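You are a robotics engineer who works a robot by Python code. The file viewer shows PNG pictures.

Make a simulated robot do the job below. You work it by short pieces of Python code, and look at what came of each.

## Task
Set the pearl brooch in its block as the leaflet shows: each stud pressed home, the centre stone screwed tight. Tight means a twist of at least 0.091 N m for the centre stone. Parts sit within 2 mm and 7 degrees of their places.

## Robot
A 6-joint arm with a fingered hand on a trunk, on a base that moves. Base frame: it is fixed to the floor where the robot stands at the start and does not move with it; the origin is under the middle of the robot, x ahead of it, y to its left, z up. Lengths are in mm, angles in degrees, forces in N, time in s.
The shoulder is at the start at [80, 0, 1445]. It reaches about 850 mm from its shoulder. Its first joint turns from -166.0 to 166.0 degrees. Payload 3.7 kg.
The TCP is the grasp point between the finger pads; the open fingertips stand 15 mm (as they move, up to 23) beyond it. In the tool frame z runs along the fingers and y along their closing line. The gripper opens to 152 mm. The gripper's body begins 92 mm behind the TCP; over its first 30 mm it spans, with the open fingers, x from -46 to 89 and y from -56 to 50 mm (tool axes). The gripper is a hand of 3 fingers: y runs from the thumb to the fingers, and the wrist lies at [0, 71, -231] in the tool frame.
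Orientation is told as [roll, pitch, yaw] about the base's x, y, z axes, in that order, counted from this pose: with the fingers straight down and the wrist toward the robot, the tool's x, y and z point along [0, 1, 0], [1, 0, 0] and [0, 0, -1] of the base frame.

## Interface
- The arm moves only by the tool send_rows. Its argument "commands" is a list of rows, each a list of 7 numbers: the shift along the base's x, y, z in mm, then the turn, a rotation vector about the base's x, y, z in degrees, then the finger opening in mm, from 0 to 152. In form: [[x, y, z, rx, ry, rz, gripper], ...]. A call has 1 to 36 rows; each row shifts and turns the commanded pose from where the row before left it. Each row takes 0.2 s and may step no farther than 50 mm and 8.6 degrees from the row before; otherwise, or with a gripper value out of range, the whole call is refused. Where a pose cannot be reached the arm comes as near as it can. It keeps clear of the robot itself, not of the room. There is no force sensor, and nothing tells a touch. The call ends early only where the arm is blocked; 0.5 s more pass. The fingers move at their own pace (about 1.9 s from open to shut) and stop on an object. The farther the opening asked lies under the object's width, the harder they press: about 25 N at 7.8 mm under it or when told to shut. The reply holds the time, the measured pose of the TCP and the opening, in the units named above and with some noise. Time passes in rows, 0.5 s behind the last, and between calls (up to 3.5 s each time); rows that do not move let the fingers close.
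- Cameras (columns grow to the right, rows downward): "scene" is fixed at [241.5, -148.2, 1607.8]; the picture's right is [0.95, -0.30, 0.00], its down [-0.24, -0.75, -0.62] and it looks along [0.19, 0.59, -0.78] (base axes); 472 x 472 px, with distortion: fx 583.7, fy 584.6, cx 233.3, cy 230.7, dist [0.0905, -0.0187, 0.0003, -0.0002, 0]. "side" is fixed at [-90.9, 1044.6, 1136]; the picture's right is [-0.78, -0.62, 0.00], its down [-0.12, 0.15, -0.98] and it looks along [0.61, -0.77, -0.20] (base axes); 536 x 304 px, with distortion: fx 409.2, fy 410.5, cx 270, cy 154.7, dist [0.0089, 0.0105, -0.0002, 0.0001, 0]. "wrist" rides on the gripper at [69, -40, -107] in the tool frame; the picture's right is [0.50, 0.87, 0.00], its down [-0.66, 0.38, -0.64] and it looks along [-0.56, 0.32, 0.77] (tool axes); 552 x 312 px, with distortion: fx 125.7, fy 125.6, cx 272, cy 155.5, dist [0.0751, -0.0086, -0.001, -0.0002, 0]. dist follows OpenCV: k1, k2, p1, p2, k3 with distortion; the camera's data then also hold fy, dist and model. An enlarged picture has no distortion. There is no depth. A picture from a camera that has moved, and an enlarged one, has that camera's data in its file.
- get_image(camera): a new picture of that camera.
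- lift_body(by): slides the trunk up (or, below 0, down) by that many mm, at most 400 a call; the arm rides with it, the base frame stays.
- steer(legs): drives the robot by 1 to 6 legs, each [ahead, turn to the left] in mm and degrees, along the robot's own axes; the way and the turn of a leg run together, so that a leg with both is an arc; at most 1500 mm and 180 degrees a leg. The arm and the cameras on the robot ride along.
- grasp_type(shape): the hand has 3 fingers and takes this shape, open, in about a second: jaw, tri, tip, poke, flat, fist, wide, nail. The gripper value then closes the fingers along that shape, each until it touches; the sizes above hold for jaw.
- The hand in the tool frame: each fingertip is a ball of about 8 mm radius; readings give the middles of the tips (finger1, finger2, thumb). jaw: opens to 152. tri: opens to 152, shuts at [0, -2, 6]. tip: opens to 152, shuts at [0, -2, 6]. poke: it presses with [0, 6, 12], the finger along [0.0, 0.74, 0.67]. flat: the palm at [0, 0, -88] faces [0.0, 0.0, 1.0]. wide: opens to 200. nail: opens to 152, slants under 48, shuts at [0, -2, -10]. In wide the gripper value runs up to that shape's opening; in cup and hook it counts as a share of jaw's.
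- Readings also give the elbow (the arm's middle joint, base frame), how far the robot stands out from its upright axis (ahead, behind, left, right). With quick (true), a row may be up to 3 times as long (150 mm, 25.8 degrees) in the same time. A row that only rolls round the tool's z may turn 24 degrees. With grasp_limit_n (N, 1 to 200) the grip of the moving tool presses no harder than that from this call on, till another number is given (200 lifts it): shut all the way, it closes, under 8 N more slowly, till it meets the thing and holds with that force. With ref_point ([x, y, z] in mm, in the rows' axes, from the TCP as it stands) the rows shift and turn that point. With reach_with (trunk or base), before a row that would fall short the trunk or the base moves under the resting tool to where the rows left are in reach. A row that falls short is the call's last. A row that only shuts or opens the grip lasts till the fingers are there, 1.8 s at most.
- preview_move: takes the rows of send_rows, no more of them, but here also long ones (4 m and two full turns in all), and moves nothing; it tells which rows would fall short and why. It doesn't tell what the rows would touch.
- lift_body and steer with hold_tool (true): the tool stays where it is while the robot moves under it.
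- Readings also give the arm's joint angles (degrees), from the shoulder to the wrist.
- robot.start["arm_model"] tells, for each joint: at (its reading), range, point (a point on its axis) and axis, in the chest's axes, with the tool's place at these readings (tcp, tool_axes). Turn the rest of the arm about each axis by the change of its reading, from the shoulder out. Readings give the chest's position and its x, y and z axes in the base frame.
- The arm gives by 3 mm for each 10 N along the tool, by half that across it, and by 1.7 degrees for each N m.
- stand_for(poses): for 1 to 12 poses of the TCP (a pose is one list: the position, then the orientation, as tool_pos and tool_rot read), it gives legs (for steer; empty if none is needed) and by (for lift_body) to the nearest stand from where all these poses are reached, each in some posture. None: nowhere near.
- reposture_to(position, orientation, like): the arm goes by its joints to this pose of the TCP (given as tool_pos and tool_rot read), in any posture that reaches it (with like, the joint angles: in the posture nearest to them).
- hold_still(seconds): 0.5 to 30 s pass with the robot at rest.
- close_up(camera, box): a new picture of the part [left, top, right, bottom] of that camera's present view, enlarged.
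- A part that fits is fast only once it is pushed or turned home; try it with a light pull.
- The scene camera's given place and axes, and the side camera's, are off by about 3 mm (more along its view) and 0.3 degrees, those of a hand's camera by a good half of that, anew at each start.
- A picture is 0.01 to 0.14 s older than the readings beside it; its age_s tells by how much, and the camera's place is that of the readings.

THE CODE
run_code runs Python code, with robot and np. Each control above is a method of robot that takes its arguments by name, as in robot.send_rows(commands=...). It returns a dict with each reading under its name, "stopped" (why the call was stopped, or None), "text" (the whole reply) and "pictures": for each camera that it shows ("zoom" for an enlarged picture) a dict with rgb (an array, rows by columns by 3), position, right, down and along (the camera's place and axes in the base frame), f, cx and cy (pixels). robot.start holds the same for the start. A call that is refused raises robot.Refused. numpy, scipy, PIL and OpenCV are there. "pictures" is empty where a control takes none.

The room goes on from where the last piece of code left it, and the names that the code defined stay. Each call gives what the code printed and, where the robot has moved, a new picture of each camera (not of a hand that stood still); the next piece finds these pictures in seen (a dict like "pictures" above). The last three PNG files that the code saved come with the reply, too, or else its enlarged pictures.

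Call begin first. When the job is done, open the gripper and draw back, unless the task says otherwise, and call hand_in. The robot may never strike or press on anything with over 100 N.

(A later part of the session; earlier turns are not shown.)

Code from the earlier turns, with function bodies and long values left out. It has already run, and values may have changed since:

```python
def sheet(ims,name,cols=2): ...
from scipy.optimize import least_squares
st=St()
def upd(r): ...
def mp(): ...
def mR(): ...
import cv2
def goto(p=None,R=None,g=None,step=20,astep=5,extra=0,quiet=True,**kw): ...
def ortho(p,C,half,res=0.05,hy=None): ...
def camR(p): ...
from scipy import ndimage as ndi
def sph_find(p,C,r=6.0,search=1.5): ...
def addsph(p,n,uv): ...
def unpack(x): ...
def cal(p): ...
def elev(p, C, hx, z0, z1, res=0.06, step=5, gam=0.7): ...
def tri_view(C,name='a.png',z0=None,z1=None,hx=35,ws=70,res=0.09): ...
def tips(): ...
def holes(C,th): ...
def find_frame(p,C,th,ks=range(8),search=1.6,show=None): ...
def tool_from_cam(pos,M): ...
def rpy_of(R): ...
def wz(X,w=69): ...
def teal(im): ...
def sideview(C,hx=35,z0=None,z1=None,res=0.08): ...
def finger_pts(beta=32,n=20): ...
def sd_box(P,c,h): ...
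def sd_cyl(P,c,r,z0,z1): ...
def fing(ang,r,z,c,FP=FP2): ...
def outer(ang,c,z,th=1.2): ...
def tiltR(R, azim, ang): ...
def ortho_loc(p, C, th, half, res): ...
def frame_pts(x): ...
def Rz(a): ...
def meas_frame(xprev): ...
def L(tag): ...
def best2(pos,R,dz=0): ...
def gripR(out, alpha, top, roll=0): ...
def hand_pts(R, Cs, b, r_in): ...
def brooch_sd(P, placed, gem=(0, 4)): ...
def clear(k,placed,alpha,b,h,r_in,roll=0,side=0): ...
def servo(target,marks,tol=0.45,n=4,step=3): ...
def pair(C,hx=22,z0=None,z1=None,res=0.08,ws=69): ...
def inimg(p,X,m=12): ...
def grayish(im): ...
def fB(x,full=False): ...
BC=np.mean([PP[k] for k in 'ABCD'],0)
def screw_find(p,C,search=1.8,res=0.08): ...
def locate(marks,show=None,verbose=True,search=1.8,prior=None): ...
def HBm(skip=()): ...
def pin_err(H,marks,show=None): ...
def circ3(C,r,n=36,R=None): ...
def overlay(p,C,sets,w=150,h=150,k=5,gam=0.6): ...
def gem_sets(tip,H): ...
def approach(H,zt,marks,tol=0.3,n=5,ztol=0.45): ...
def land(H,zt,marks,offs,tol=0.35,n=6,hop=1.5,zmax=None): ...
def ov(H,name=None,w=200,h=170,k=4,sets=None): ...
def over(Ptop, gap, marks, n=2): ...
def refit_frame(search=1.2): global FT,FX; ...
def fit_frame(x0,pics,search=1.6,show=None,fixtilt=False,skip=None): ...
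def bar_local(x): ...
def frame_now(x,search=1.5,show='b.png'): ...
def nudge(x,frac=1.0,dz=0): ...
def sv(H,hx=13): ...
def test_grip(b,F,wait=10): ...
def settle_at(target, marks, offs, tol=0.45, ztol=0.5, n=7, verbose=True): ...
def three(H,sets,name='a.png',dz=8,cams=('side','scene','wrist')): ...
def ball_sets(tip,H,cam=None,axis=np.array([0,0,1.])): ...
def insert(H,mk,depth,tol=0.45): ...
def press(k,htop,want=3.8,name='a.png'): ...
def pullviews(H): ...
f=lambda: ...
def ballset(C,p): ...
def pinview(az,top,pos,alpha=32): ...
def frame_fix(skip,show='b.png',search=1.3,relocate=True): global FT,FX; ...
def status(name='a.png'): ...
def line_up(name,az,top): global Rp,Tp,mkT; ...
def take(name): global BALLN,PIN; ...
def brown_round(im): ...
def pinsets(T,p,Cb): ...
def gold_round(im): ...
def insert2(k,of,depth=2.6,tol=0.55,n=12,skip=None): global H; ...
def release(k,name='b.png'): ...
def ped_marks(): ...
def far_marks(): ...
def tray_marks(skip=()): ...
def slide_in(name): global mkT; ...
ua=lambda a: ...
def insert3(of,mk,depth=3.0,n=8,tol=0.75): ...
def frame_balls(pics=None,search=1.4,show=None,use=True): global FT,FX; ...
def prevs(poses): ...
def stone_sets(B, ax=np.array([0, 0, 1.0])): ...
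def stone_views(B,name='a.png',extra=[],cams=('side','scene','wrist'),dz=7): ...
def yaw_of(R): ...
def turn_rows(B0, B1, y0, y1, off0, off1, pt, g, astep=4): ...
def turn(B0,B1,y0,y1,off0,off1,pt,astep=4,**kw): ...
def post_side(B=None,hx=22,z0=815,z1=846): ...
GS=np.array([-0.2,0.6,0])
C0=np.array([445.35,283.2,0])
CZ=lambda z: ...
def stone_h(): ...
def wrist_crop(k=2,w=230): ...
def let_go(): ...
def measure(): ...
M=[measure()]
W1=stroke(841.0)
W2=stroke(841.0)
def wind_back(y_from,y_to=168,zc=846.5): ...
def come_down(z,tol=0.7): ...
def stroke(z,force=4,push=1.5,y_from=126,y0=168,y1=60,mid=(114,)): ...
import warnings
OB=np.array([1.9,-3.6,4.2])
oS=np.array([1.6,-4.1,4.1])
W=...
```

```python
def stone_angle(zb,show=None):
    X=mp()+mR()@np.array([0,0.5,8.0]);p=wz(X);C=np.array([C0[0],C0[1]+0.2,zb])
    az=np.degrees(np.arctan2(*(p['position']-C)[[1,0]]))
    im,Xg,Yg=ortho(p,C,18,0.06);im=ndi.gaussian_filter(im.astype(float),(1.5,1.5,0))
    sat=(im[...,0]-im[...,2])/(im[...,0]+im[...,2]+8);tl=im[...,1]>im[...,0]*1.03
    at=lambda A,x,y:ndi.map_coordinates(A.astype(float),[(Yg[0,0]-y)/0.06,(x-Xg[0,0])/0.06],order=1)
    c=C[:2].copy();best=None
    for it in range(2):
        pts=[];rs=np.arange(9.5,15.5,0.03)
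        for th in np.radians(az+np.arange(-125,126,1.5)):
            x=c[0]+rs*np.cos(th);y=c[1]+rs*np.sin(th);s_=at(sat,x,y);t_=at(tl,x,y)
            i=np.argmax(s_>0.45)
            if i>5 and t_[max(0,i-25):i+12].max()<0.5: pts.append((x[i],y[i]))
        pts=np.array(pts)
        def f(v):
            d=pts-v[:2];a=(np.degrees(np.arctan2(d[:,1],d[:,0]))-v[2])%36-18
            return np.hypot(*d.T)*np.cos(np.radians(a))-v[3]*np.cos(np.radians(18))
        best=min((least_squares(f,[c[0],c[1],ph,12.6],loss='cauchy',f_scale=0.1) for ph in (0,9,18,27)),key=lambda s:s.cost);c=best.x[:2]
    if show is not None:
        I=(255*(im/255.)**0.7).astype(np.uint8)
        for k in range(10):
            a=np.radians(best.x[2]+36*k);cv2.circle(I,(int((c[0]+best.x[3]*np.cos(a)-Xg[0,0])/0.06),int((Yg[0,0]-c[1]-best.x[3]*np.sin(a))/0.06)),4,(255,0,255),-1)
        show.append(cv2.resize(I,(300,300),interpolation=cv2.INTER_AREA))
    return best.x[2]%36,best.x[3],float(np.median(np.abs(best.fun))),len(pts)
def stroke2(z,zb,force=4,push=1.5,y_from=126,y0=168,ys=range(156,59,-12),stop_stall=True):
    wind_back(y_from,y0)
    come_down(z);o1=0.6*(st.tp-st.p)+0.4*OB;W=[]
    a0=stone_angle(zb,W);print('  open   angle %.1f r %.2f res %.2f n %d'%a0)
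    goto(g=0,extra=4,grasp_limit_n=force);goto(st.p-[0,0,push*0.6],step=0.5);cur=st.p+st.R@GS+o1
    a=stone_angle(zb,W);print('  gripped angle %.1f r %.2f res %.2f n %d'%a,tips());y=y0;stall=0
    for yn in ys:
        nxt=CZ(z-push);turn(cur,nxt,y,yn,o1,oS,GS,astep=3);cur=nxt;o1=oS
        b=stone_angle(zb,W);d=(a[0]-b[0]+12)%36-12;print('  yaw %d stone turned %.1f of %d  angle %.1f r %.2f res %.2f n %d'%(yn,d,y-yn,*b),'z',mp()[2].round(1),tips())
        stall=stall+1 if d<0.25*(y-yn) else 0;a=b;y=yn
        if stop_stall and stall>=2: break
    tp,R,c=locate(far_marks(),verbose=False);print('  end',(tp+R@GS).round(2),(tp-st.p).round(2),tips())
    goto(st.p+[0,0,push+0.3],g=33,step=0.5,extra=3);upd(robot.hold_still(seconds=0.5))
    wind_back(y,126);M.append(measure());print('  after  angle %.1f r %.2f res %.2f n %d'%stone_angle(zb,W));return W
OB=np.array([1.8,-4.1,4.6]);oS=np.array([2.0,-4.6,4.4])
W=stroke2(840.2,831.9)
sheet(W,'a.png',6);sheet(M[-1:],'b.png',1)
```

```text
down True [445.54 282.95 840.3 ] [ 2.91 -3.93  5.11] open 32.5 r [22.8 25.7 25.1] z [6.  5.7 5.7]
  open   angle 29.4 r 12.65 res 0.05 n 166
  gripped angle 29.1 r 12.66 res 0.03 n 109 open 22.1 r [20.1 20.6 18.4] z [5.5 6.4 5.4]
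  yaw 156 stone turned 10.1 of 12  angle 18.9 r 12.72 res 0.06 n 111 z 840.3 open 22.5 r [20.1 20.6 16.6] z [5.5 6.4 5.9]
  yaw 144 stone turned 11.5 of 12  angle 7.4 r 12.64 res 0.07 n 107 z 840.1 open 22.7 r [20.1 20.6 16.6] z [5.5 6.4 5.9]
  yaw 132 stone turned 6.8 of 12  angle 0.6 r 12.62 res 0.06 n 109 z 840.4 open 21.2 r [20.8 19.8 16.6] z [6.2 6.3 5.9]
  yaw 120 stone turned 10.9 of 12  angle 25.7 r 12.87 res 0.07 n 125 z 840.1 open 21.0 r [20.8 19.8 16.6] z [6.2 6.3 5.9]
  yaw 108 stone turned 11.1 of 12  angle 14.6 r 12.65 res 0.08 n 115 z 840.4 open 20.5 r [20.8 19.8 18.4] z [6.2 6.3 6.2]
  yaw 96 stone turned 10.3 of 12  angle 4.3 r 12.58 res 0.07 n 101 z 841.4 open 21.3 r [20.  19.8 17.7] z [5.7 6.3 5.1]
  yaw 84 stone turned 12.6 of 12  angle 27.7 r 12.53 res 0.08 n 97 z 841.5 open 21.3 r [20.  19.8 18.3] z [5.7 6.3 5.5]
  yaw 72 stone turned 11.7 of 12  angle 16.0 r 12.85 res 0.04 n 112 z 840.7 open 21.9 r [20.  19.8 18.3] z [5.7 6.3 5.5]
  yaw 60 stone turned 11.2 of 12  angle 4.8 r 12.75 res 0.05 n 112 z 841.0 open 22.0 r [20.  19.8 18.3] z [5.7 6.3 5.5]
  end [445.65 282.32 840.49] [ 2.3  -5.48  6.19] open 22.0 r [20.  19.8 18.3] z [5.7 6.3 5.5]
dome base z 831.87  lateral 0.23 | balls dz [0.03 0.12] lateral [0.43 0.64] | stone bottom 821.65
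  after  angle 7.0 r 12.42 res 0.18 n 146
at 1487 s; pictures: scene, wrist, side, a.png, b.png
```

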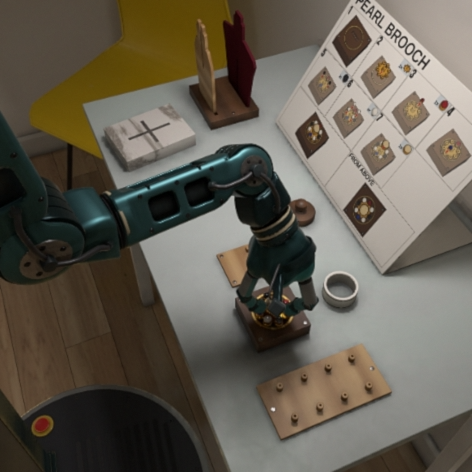

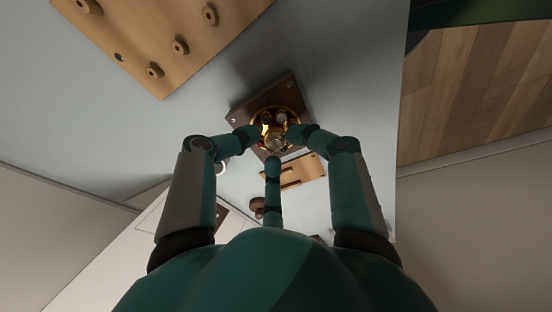

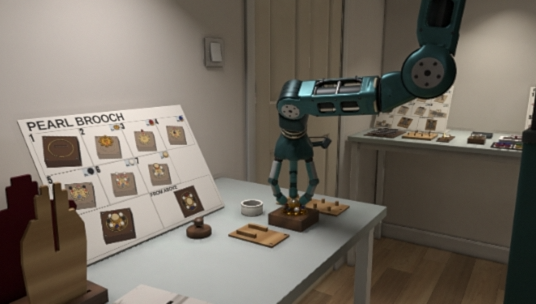

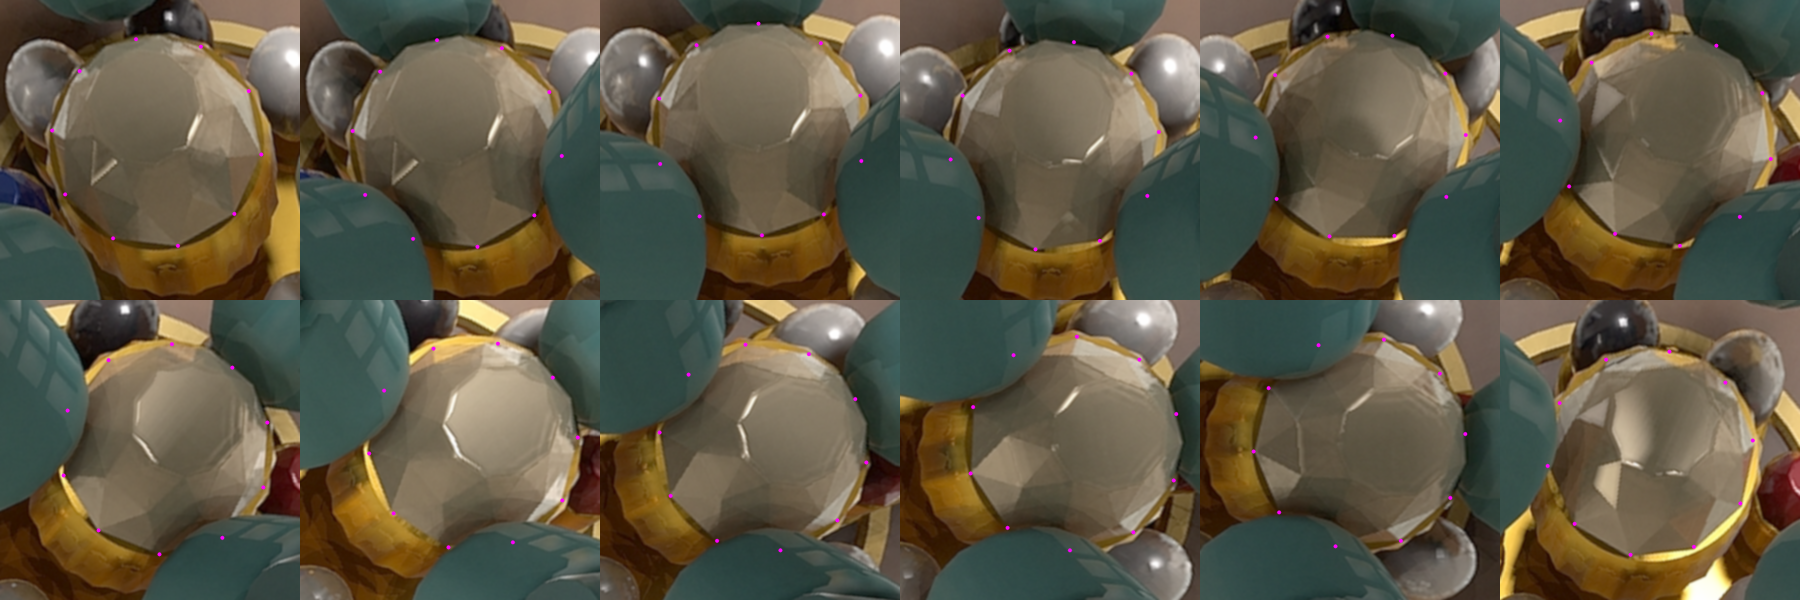

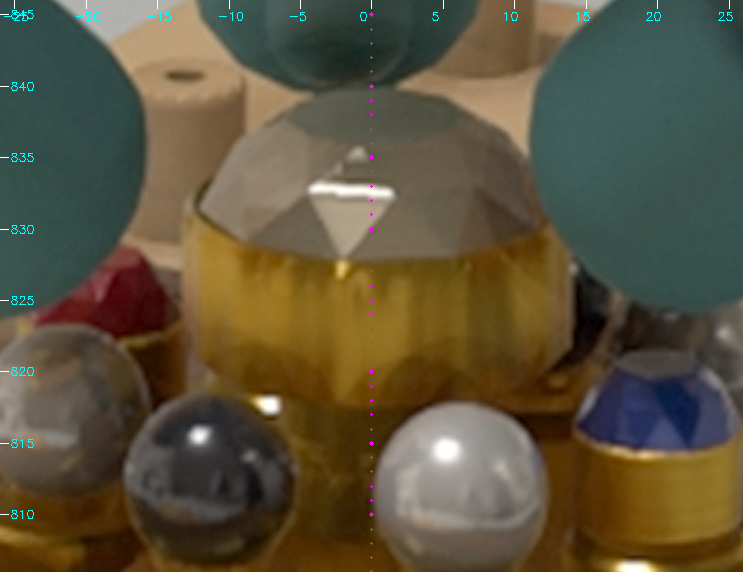

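```python
OB=np.array([2.7,-4.2,4.9]);oS=np.array([2.4,-5.0,4.7])
W=stroke2(840.2,831.7)
sheet([cv2.resize(w,(220,220),interpolation=cv2.INTER_AREA) for w in W],'a.png',6);sheet(M[-1:],'b.png',1)
```

```text
down False [444.26 282.68 840.82] [ 3.93 -4.18  6.01] open 33.4 r [23.2 24.4 25. ] z [4.8 5.9 6.1]
  open   angle 6.7 r 12.70 res 0.05 n 168
  gripped angle 6.9 r 12.79 res 0.04 n 120 open 23.3 r [17.8 20.2 19.1] z [6.3 6.2 6.6]
  yaw 156 stone turned 8.5 of 12  angle 34.5 r 12.74 res 0.05 n 118 z 838.7 open 23.5 r [20.9 19.7 18.4] z [6.3 5.8 4.8]
  yaw 144 stone turned 6.8 of 12  angle 27.7 r 12.60 res 0.11 n 118 z 839.1 open 23.6 r [20.7 18.8 17.6] z [6.2 4.5 6.1]
  yaw 132 stone turned 10.6 of 12  angle 17.1 r 12.44 res 0.10 n 114 z 841.0 open 22.8 r [20.4 19.1 17.6] z [5.9 5.9 6.1]
  yaw 120 stone turned 9.3 of 12  angle 7.8 r 12.45 res 0.08 n 111 z 841.1 open 22.8 r [19.8 19.1 19.1] z [6.3 5.9 5.3]
  yaw 108 stone turned 11.3 of 12  angle 32.5 r 12.53 res 0.07 n 112 z 840.5 open 23.6 r [20.7 19.1 19.1] z [6.3 5.9 5.3]
  yaw 96 stone turned 9.7 of 12  angle 22.8 r 12.43 res 0.12 n 106 z 840.9 open 23.9 r [20.7 19.1 19.1] z [6.3 5.9 5.3]
  yaw 84 stone turned 13.2 of 12  angle 9.6 r 12.60 res 0.09 n 102 z 840.6 open 24.1 r [20.7 19.1 18.1] z [6.3 5.9 4.6]
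  yaw 72 stone turned 12.0 of 12  angle 33.6 r 12.64 res 0.07 n 114 z 840.0 open 23.8 r [19.6 19.1 18.7] z [6.6 5.9 6.9]
  yaw 60 stone turned 8.6 of 12  angle 25.0 r 12.59 res 0.04 n 121 z 840.0 open 24.0 r [21.4 19.1 18.7] z [5.7 5.9 6.9]
  end [446.85 282.91 839.94] [ 3.91 -5.29  5.94] open 24.0 r [21.4 19.1 18.7] z [5.7 5.9 6.9]
dome base z 831.67  lateral 0.02 | balls dz [0.23 0.08] lateral [-0.52 -0.45] | stone bottom 821.37
  after  angle 25.1 r 12.53 res 0.12 n 168
at 1518 s; pictures: scene, wrist, side, a.png, b.png
```

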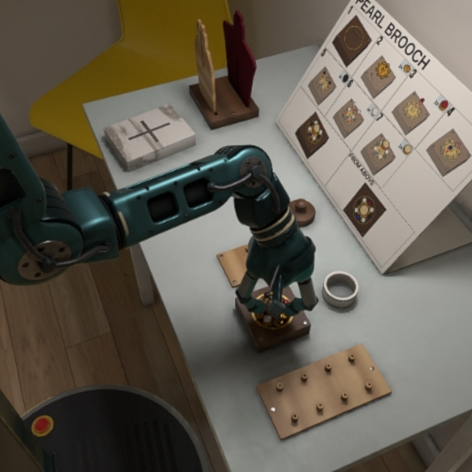

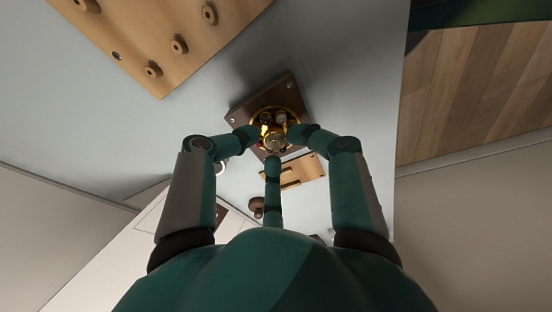

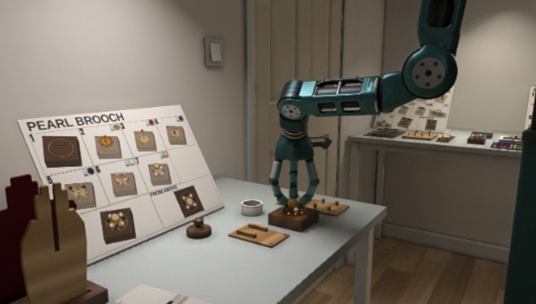

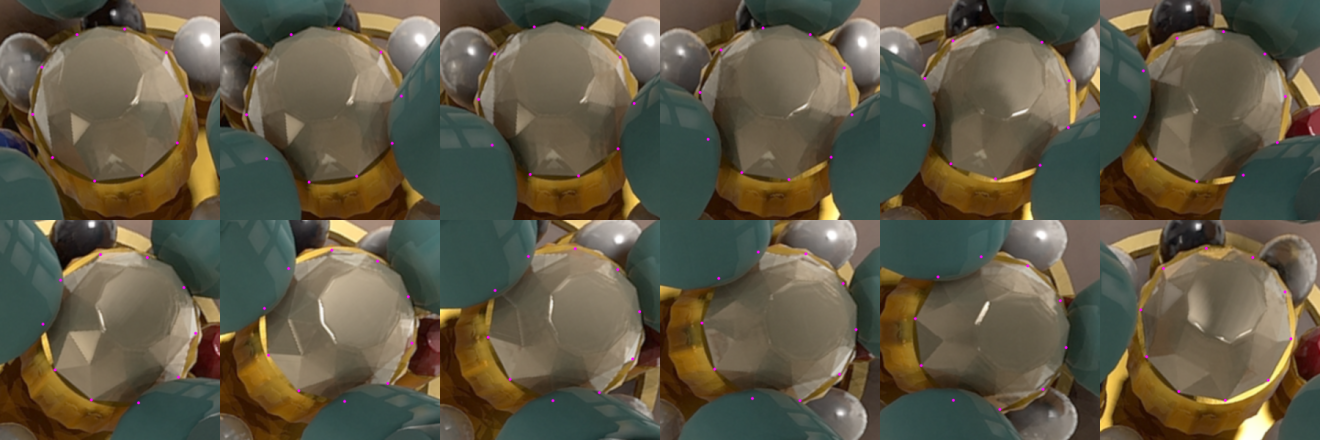

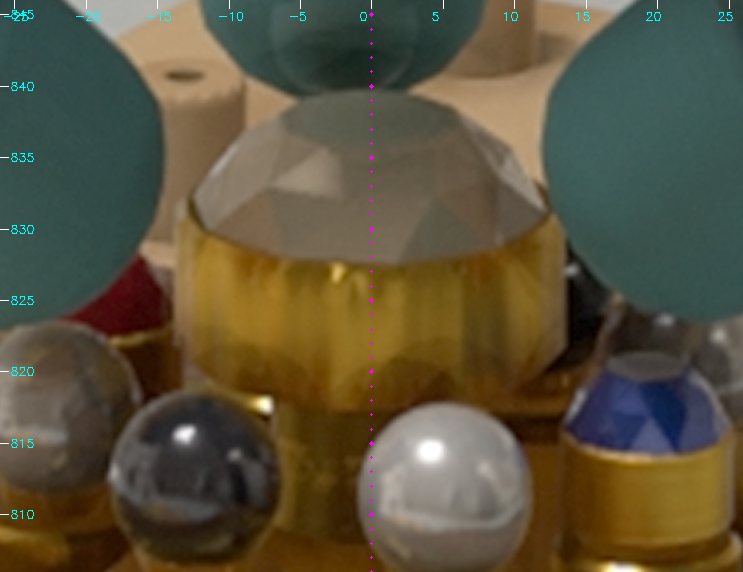

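```python
def come_down(z,tol=0.6):
    global OB,oS
    tp,R,c=locate(far_marks(),verbose=False);of=[tp-st.p]
    goto(CZ(z+3)-st.R@GS-of[0],step=1.5);upd(robot.hold_still(seconds=0.5))
    ok=settle_at(CZ(z+3)-st.R@GS,far_marks(),of,tol=tol,ztol=0.9,n=5,verbose=False)
    OB=np.mean(of,0);oS=OB+[0,-0.6,0];p=st.p.copy();p[2]=z-OB[2]
    goto(p,step=1.0);upd(robot.hold_still(seconds=0.5));locate(far_marks(),verbose=False)
    print('down',ok,(st.tp+st.tR@GS).round(2),'free offset',OB.round(2),'now',(st.tp-st.p).round(2),tips());return of
OB=np.array([3.6,-4.5,5.0])
W=stroke2(840.2,831.5)
sheet([cv2.resize(w,(220,220),interpolation=cv2.INTER_AREA) for w in W],'a.png',6);sheet(M[-1:],'b.png',1)
```

```text
down True [444.45 282.94 841.34] free offset [ 4.78 -4.08  4.47] now [ 3.82 -4.09  5.61] open 32.6 r [23.5 24.9 24.8] z [5.3 6.2 6.3]
  open   angle 24.9 r 12.59 res 0.05 n 166
  gripped angle 25.1 r 12.68 res 0.04 n 83 open 22.8 r [17.8 18.1 17.8] z [4.6 6.1 5.1]
  yaw 156 stone turned 4.9 of 12  angle 20.1 r 12.80 res 0.04 n 84 z 842.7 open 23.0 r [17.8 18.1 17.8] z [4.6 6.1 5.1]
  yaw 144 stone turned 0.1 of 12  angle 20.1 r 12.75 res 0.10 n 76 z 842.9 open 23.6 r [17.8 18.4 17.3] z [4.6 4.8 4.7]
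  yaw 132 stone turned 1.6 of 12  angle 18.4 r 12.32 res 0.07 n 65 z 842.0 open 23.7 r [16.8 18.4 17.3] z [4.9 4.8 4.7]
  end [444.99 283.86 842.42] [ 4.42 -4.02  8.19] open 23.7 r [16.8 18.4 17.3] z [4.9 4.8 4.7]
dome base z 831.59  lateral -0.21 | balls dz [0.11 0.06] lateral [-0.61 -0.52] | stone bottom 821.35
  after  angle 18.7 r 12.51 res 0.11 n 168
at 1534 s; pictures: scene, wrist, side, a.png, b.png
```

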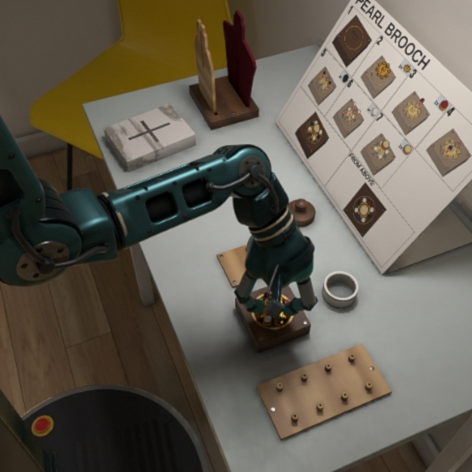

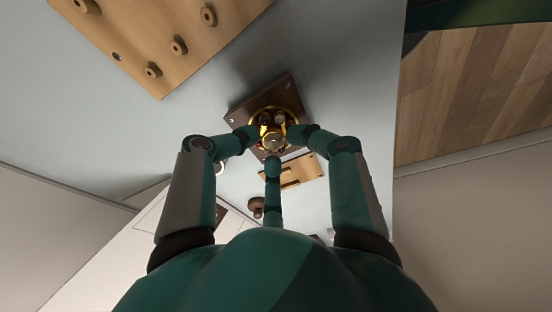

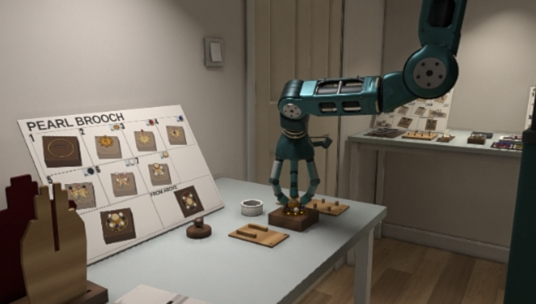

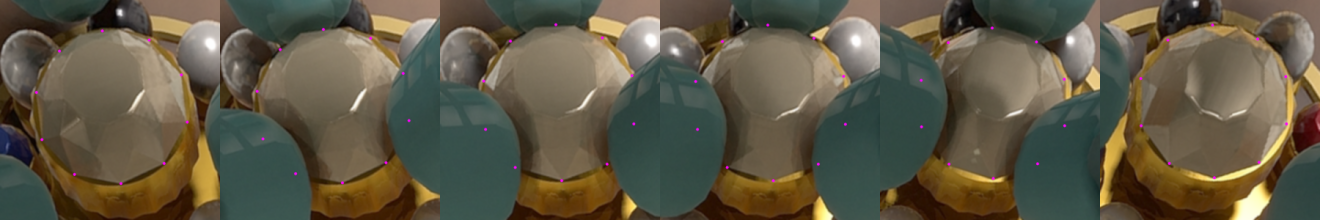

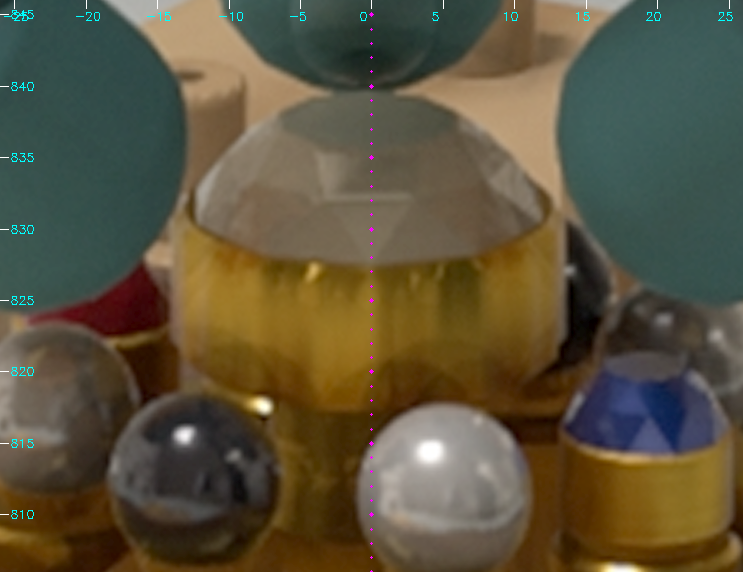

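```python
def tighten(force,give,y0=150,n=12,dy=5,z=841.0,zb=831.5):
    wind_back(126,y0);come_down(z);o=OB.copy();W=[]
    a=stone_angle(zb,W);print('  open angle %.1f r %.2f res %.2f n %d'%a)
    goto(g=0,extra=4,grasp_limit_n=force)
    for it in range(3):
        tp,R,c=locate(far_marks(),verbose=False);gv=(tp-st.p-o)[2];print('  TCP',(tp+R@GS).round(2),'give %.1f'%gv,tips())
        if gv>give-0.7: break
        goto(st.p-[0,0,min(2.5,give-gv)],step=0.6);upd(robot.hold_still(seconds=0.5))
    cur=st.p+st.R@GS+o;y=y0;a=stone_angle(zb,W);print('  gripped angle %.1f'%a[0]);L=[];tot=0
    for i in range(n):
        nxt=np.array([C0[0],C0[1]+0.2,cur[2]]);turn(cur,nxt,y,y-dy,o,o,GS,astep=2.5);cur=nxt;y-=dy
        b=stone_angle(zb,W);d=(a[0]-b[0]+15)%36-15;tot+=d;a=b;tw=(st.r['tool_rot'][2]-y+180)%360-180;L.append(tw)
        print('  yaw %d stone +%.1f (sum %.1f) angle %.1f res %.2f | twist %.2f z %.1f'%(y,d,tot,b[0],b[2],tw,mp()[2]),tips())
        if mp()[2]>847.5: print('climbing off');break
    tp,R,c=locate(far_marks(),verbose=False);gv=(tp-st.p-o)[2];print('  end',(tp+R@GS).round(2),'give %.1f'%gv,'true twist %.2f'%(yaw_of(R)-y),'mean twist %.2f'%np.mean(L))
    # take off the twist and the load first, then open
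    turn(cur,cur,y,y+1.5,o,o,GS);y+=1.5
    goto(st.p+[0,0,max(0,gv-2.5)],step=0.8,grasp_limit_n=3);goto(st.p+[0,0,3],g=33,step=0.7,extra=3);upd(robot.hold_still(seconds=0.5))
    wind_back(y,126);M.append(measure());print('  after angle %.1f r %.2f res %.2f n %d'%stone_angle(zb,W));return W,L
W,L1=tighten(7,6.0)
sheet([cv2.resize(w,(220,220),interpolation=cv2.INTER_AREA) for w in W],'a.png',8);sheet(M[-1:],'b.png',1)
```

```text
down True [444.76 282.98 840.51] free offset [ 4.93 -4.91  4.73] now [ 4.24 -5.31  4.24] open 33.8 r [24.5 24.6 25.4] z [6.  6.  6.2]
  open angle 17.8 r 12.68 res 0.06 n 167
  TCP [444.86 283.55 842.44] give 1.4 open 23.0 r [17.4 16.8 17.2] z [5.1 5.2 4.1]
  TCP [445.05 283.71 842.15] give 3.6 open 23.0 r [17.4 16.8 16.3] z [5.1 5.2 4.5]
  TCP [445.   283.8  841.91] give 5.8 open 23.3 r [17.2 17.1 16.3] z [3.8 4.  4.5]
  gripped angle 18.2
  yaw 145 stone +1.7 (sum 1.7) angle 16.4 res 0.07 | twist 0.30 z 841.9 open 23.5 r [17.2 17.1 16.3] z [3.8 4.  4.5]
  yaw 140 stone +2.5 (sum 4.2) angle 13.9 res 0.05 | twist 0.30 z 841.9 open 23.6 r [17.2 17.1 16.3] z [3.8 4.  4.5]
  yaw 135 stone +-1.3 (sum 2.9) angle 15.3 res 0.04 | twist 0.30 z 840.7 open 23.4 r [15.8 16.1 15. ] z [4.  4.3 4.2]
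  yaw 130 stone +4.0 (sum 6.9) angle 11.3 res 0.05 | twist 0.30 z 841.0 open 22.3 r [15.5 16.1 13.2] z [4.1 4.3 3.7]
  yaw 125 stone +3.0 (sum 9.9) angle 8.3 res 0.03 | twist 0.50 z 841.1 open 22.1 r [15.5 16.1 13.2] z [4.1 4.3 3.7]
  yaw 120 stone +3.3 (sum 13.2) angle 5.0 res 0.03 | twist 0.50 z 842.2 open 22.1 r [15.5 16.1 13.2] z [4.1 4.3 3.7]
  yaw 115 stone +3.5 (sum 16.8) angle 1.4 res 0.02 | twist 0.40 z 842.4 open 21.9 r [15.5 15.1 13.2] z [4.1 4.3 3.7]
  yaw 110 stone +-0.1 (sum 16.7) angle 1.5 res 0.02 | twist 0.60 z 842.7 open 22.0 r [15.5 15.1 13.2] z [4.1 4.3 3.7]
Traceback (most recent call last):
  File "code172", line 12, in tighten
    b=stone_angle(zb,W);d=(a[0]-b[0]+15)%36-15;tot+=d;a=b;tw=(st.r['tool_rot'][2]-y+180)%360-180;L.append(tw)
  File "code169", line 18, in stone_angle
    best=min((least_squares(f,[c[0],c[1],ph,12.6],loss='cauchy',f_scale=0.1) for ph in (0,9,18,27)),key=lambda s:s.cost);c=best.x[:2]
  File "code169", line 18, in <genexpr>
    best=min((least_squares(f,[c[0],c[1],ph,12.6],loss='cauchy',f_scale=0.1) for ph in (0,9,18,27)),key=lambda s:s.cost);c=best.x[:2]
              ~~~~~~~~~~~~~^^^^^^^^^^^^^^^^^^^^^^^^^^^^^^^^^^^^^^^^^^^^^^^^^
  File "code169", line 16, in f
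    d=pts-v[:2];a=(np.degrees(np.arctan2(d[:,1],d[:,0]))-v[2])%36-18
      ~~~^~~~~~
ValueError: operands could not be broadcast together with shapes (0,) (2,)
at 1553 s; pictures: scene, wrist, side, 8255_zoom.png, 8258_zoom.png, 8261_zoom.png
```

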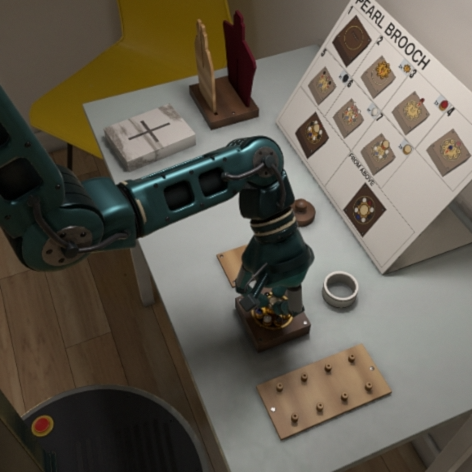

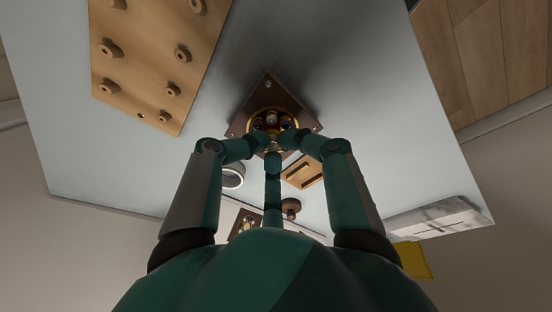

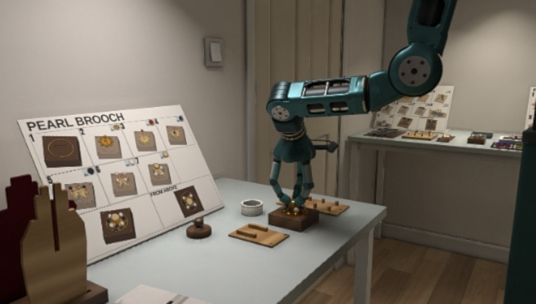

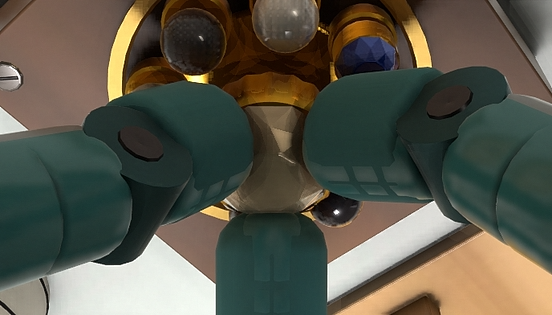

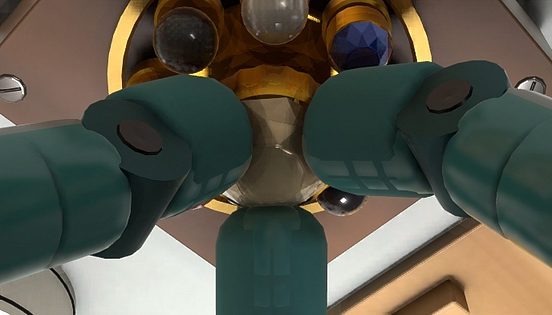

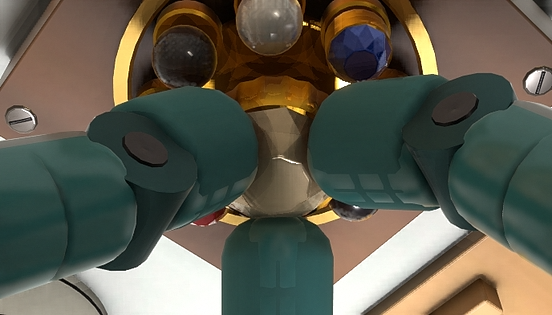

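```python
y=round(yaw_of(st.R));o=OB.copy();print(y,st.r['tool_rot'],tips())
tp,R,c=locate(far_marks(),verbose=False);gv=(tp-st.p-o)[2];print('TCP',(tp+R@GS).round(2),'give %.1f'%gv,'true twist %.2f'%(yaw_of(R)-y))
def unload(y,gv):
    o=OB;cur=st.p+st.R@GS+o
    turn(cur,cur,y,y+1.5,o,o,GS);y+=1.5
    goto(st.p+[0,0,max(0,gv-2.5)],step=0.8,grasp_limit_n=3);goto(st.p+[0,0,3],g=33,step=0.7,extra=3);upd(robot.hold_still(seconds=0.5))
    wind_back(y,126,zc=848);M.append(measure())
unload(y,gv);W=[];print('after angle %.1f r %.2f res %.2f n %d'%stone_angle(831.5,W))
sheet([M[-2],M[-1],W[0]],'a.png',3)
```

```text
105 [0.0, 0.1, 105.5] open 22.0 r [15.5 15.1 13.2] z [4.1 4.3 3.7]
TCP [445.15 284.5  842.68] give 6.5 true twist 0.60
dome base z 831.64  lateral -0.18 | balls dz [0.19 0.09] lateral [-0.53 -0.43] | stone bottom 821.35
after angle 1.7 r 12.56 res 0.09 n 165
at 1560 s; pictures: scene, wrist, side
```

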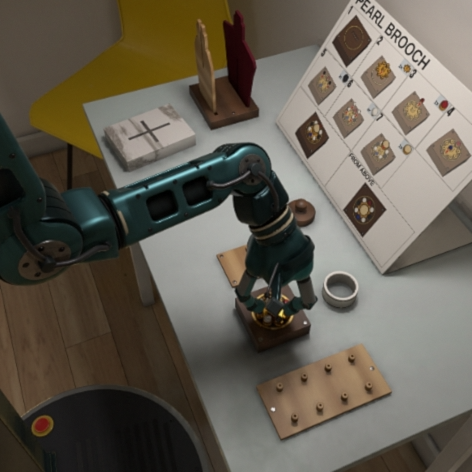

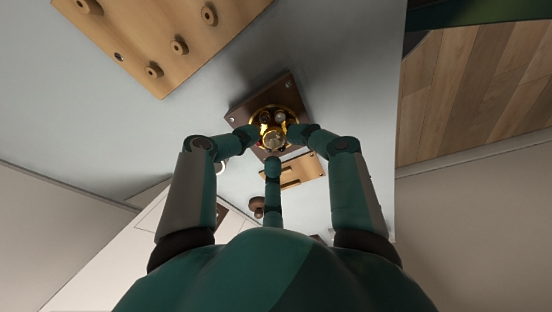

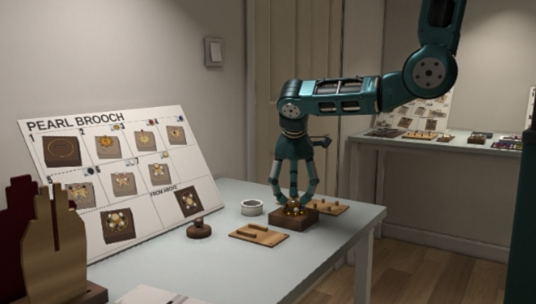

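```python
wind_back(126,150,zc=848);y=150;cur=st.p+st.R@GS+OB;base=[]
for i in range(9):
    turn(cur,cur,y,y-5,OB,OB,GS,astep=2.5);y-=5
    tw=(st.r['tool_rot'][2]-y+180)%360-180;tt=np.nan
    if y<=120: tp,R,c=locate(far_marks(),verbose=False);tt=yaw_of(R)-y
    base.append((y,round(tw,2),round(tt,2)))
print(base)
```

```text
[(145, 0.0, nan), (140, 0.1, nan), (135, 0.0, nan), (130, 0.2, nan), (125, -0.2, nan), (120, 0.1, -0.01), (115, 0.1, 0.14), (110, 0.1, 0.26), (105, 0.1, 0.19)]
at 1569 s; pictures: scene, wrist, side, 8368_zoom.png, 8370_zoom.png, 8372_zoom.png
```

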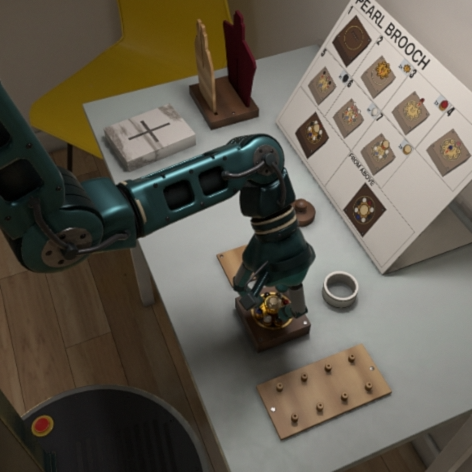

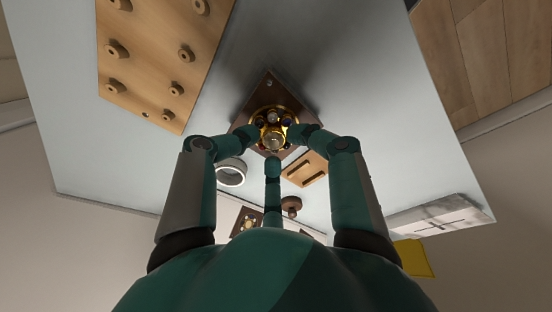

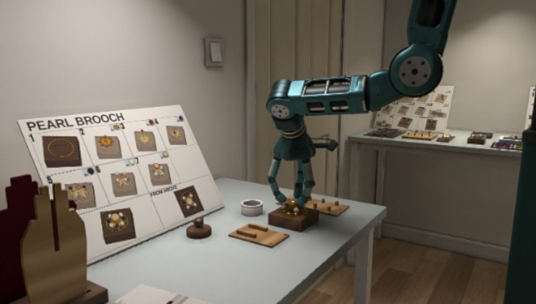

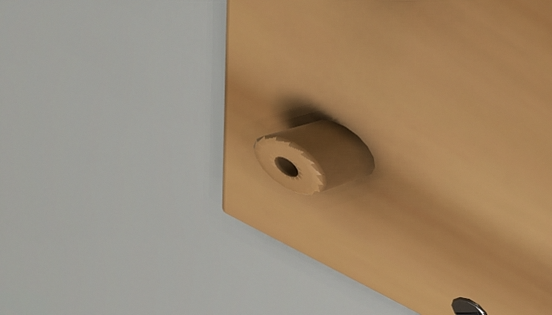

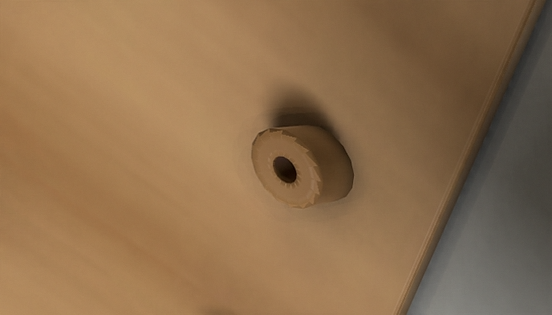

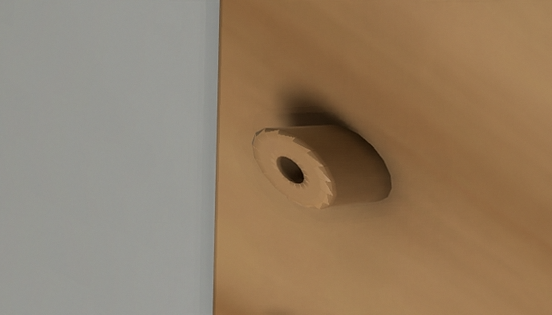

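```python
wind_back(105,141,zc=848);come_down(840.6);o=OB.copy();y=141;W=[]
print('open angle %.1f r %.2f res %.2f n %d'%stone_angle(831.5,W))
def state(tag):
    tp,R,c=locate(far_marks(),verbose=False);gv=(tp-st.p-o)[2]
    print(tag,'TCP',(tp+R@GS).round(2),'give %.1f'%gv,'twist true %.2f read %.2f'%(yaw_of(R)-y,st.r['tool_rot'][2]-y),tips());return gv
gv=state('free')
goto(g=0,extra=4,grasp_limit_n=3.5);goto(st.p-[0,0,3.5],step=0.6);upd(robot.hold_still(seconds=0.5));gv=state('3.5 N')
goto(st.p-[0,0,max(0,min(2.0,5.5-gv))],step=0.6);goto(g=0,extra=3,grasp_limit_n=10);gv=state('10 N')
if gv<6.8: goto(st.p-[0,0,min(2.0,7.2-gv)],step=0.6);upd(robot.hold_still(seconds=0.5));gv=state('loaded')
cur=st.p+st.R@GS+o;W.append(cv2.resize(wrist_crop(),(300,300)))
for i in range(5):
    turn(cur,cur,y,y-6,o,o,GS,astep=2);y-=6;gv=state('yaw %d'%y);W.append(cv2.resize(wrist_crop(),(300,300)))
    if gv>10: break
unload(y,gv);print('after angle %.1f r %.2f res %.2f n %d'%stone_angle(831.5,W))
sheet(W,'a.png',4);sheet(M[-1:],'b.png',1)
```

```text
down True [445.77 283.43 840.56] free offset [ 6.19 -3.54  4.99] now [ 6.61 -3.18  4.95] open 32.5 r [24.8 23.6 25.1] z [5.7 5.9 5.9]
open angle 2.8 r 12.73 res 0.08 n 168
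free TCP [445.78 283.42 840.57] give -0.0 twist true -0.23 read -0.10 open 32.5 r [24.8 23.6 25.1] z [5.7 5.9 5.9]
3.5 N TCP [447.98 282.57 839.76] give 2.7 twist true -0.11 read -0.10 open 27.3 r [22.1 19.5 18.9] z [5.5 5.  6.5]
10 N TCP [447.94 282.61 839.66] give 4.6 twist true -0.06 read -0.10 open 27.5 r [22.1 19.5 19. ] z [5.5 5.  5.1]
loaded TCP [448.32 282.22 839.1 ] give 6.0 twist true -0.10 read 0.00 open 27.2 r [22.1 19.5 19. ] z [5.5 5.  5.1]
yaw 135 TCP [449.47 282.57 839.12] give 6.0 twist true 0.28 read 0.20 open 27.1 r [23.  19.5 18.3] z [5.8 5.  4.8]
yaw 129 TCP [449.33 282.17 839.04] give 5.9 twist true 0.27 read 0.60 open 26.2 r [23.8 19.5 18.3] z [6.2 5.  4.8]
yaw 123 TCP [448.95 281.8  838.81] give 5.7 twist true 0.34 read 0.30 open 26.6 r [22.3 19.5 18.3] z [5.7 5.  4.8]
yaw 117 TCP [448.13 280.66 838.18] give 5.1 twist true 0.14 read 0.30 open 26.7 r [22.3 19.5 16.5] z [5.1 5.  4.3]
yaw 111 TCP [447.76 280.98 837.82] give 4.7 twist true 0.47 read 0.30 open 25.3 r [22.3 19.5 15.4] z [5.1 5.  4.2]
dome base z 831.37  lateral -0.74 | balls dz [-0.09 -0.14] lateral [-0.96 -0.82] | stone bottom 821.34
after angle 1.8 r 12.56 res 0.10 n 166
at 1627 s; pictures: scene, wrist, side, a.png, b.png
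```

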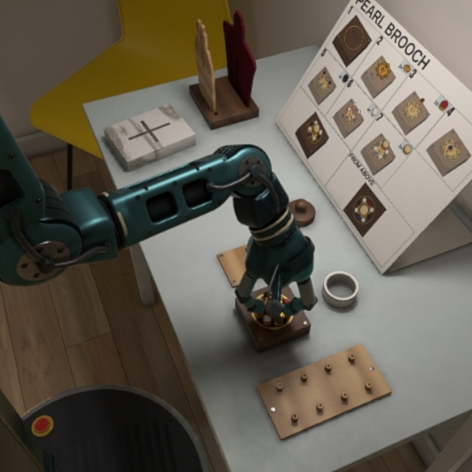

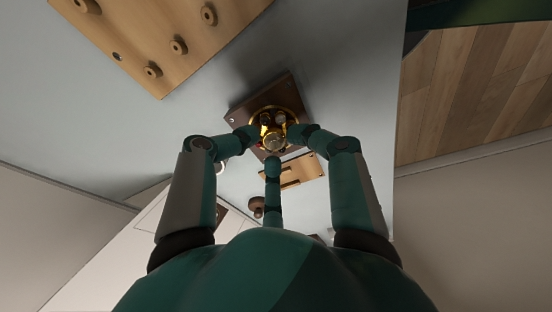

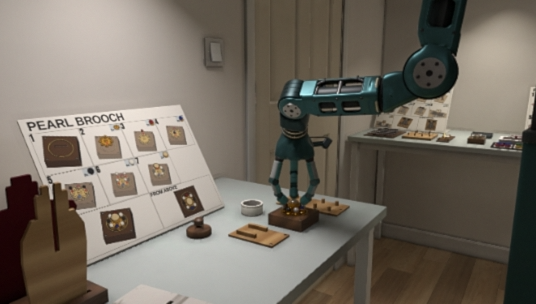

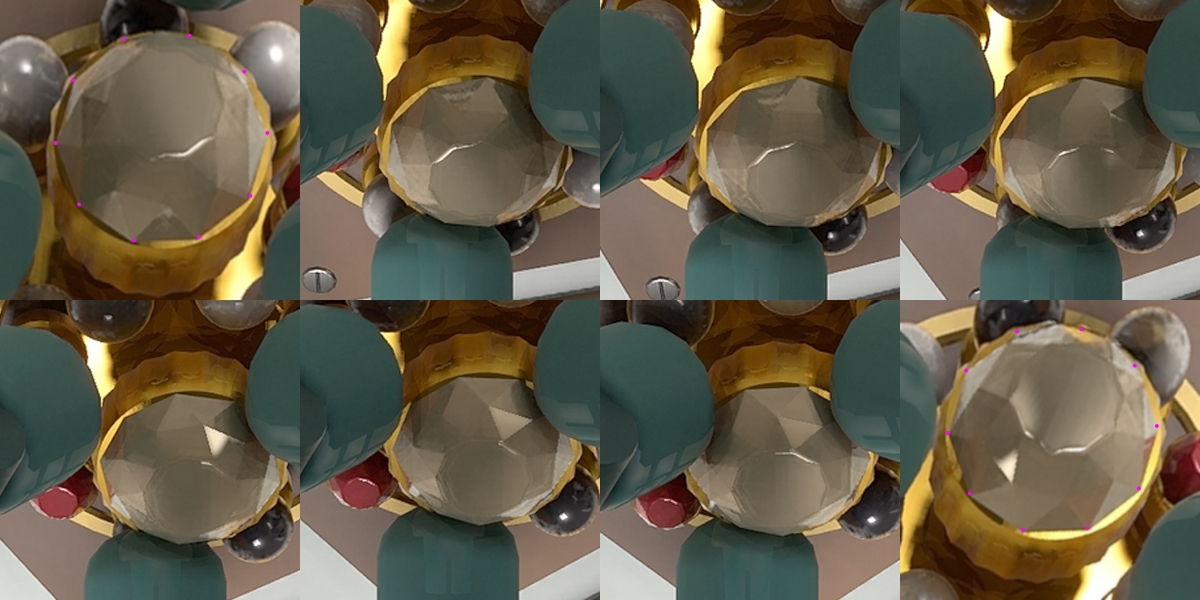

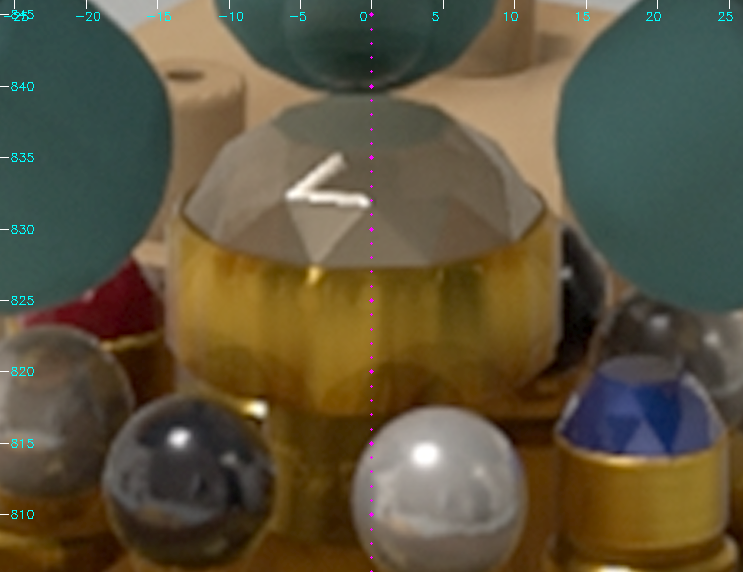

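```python
goto(st.p+[0,0,35],step=5)
goto(np.array([440,345,895])-OB,[0,0,145]);upd(robot.hold_still(seconds=0.7))
tp,R,c=locate(far_marks());st.p=tp+[0,3.4,-1]
FX=np.array([445.3,284.1,812.6]);FT=3.5
frame_balls(search=1.5,show='b.png');status()
print(BC)
```

```text
loc [440.46 344.46 893.84] rpy [ -0.09   0.08 144.78] -cmd [ 6.65 -4.08  3.83] -read [ 0.56  0.16 -0.56] res [0.05 0.27 0.06 0.13 0.07 0.13]
frame [445.3  284.27   3.51] change [-0.    0.17  0.01] [(1, [0.16, 0.04]), (2, [-0.11, 0.83]), (3, [-0.07, 0.26]), (5, [-0.03, -0.08]), (6, [-0.02, -0.42]), (7, [0.23, -0.1])]
[445.12 283.49 807.7 ]
at 1631 s; pictures: scene, wrist, side, b.png, a.png
```

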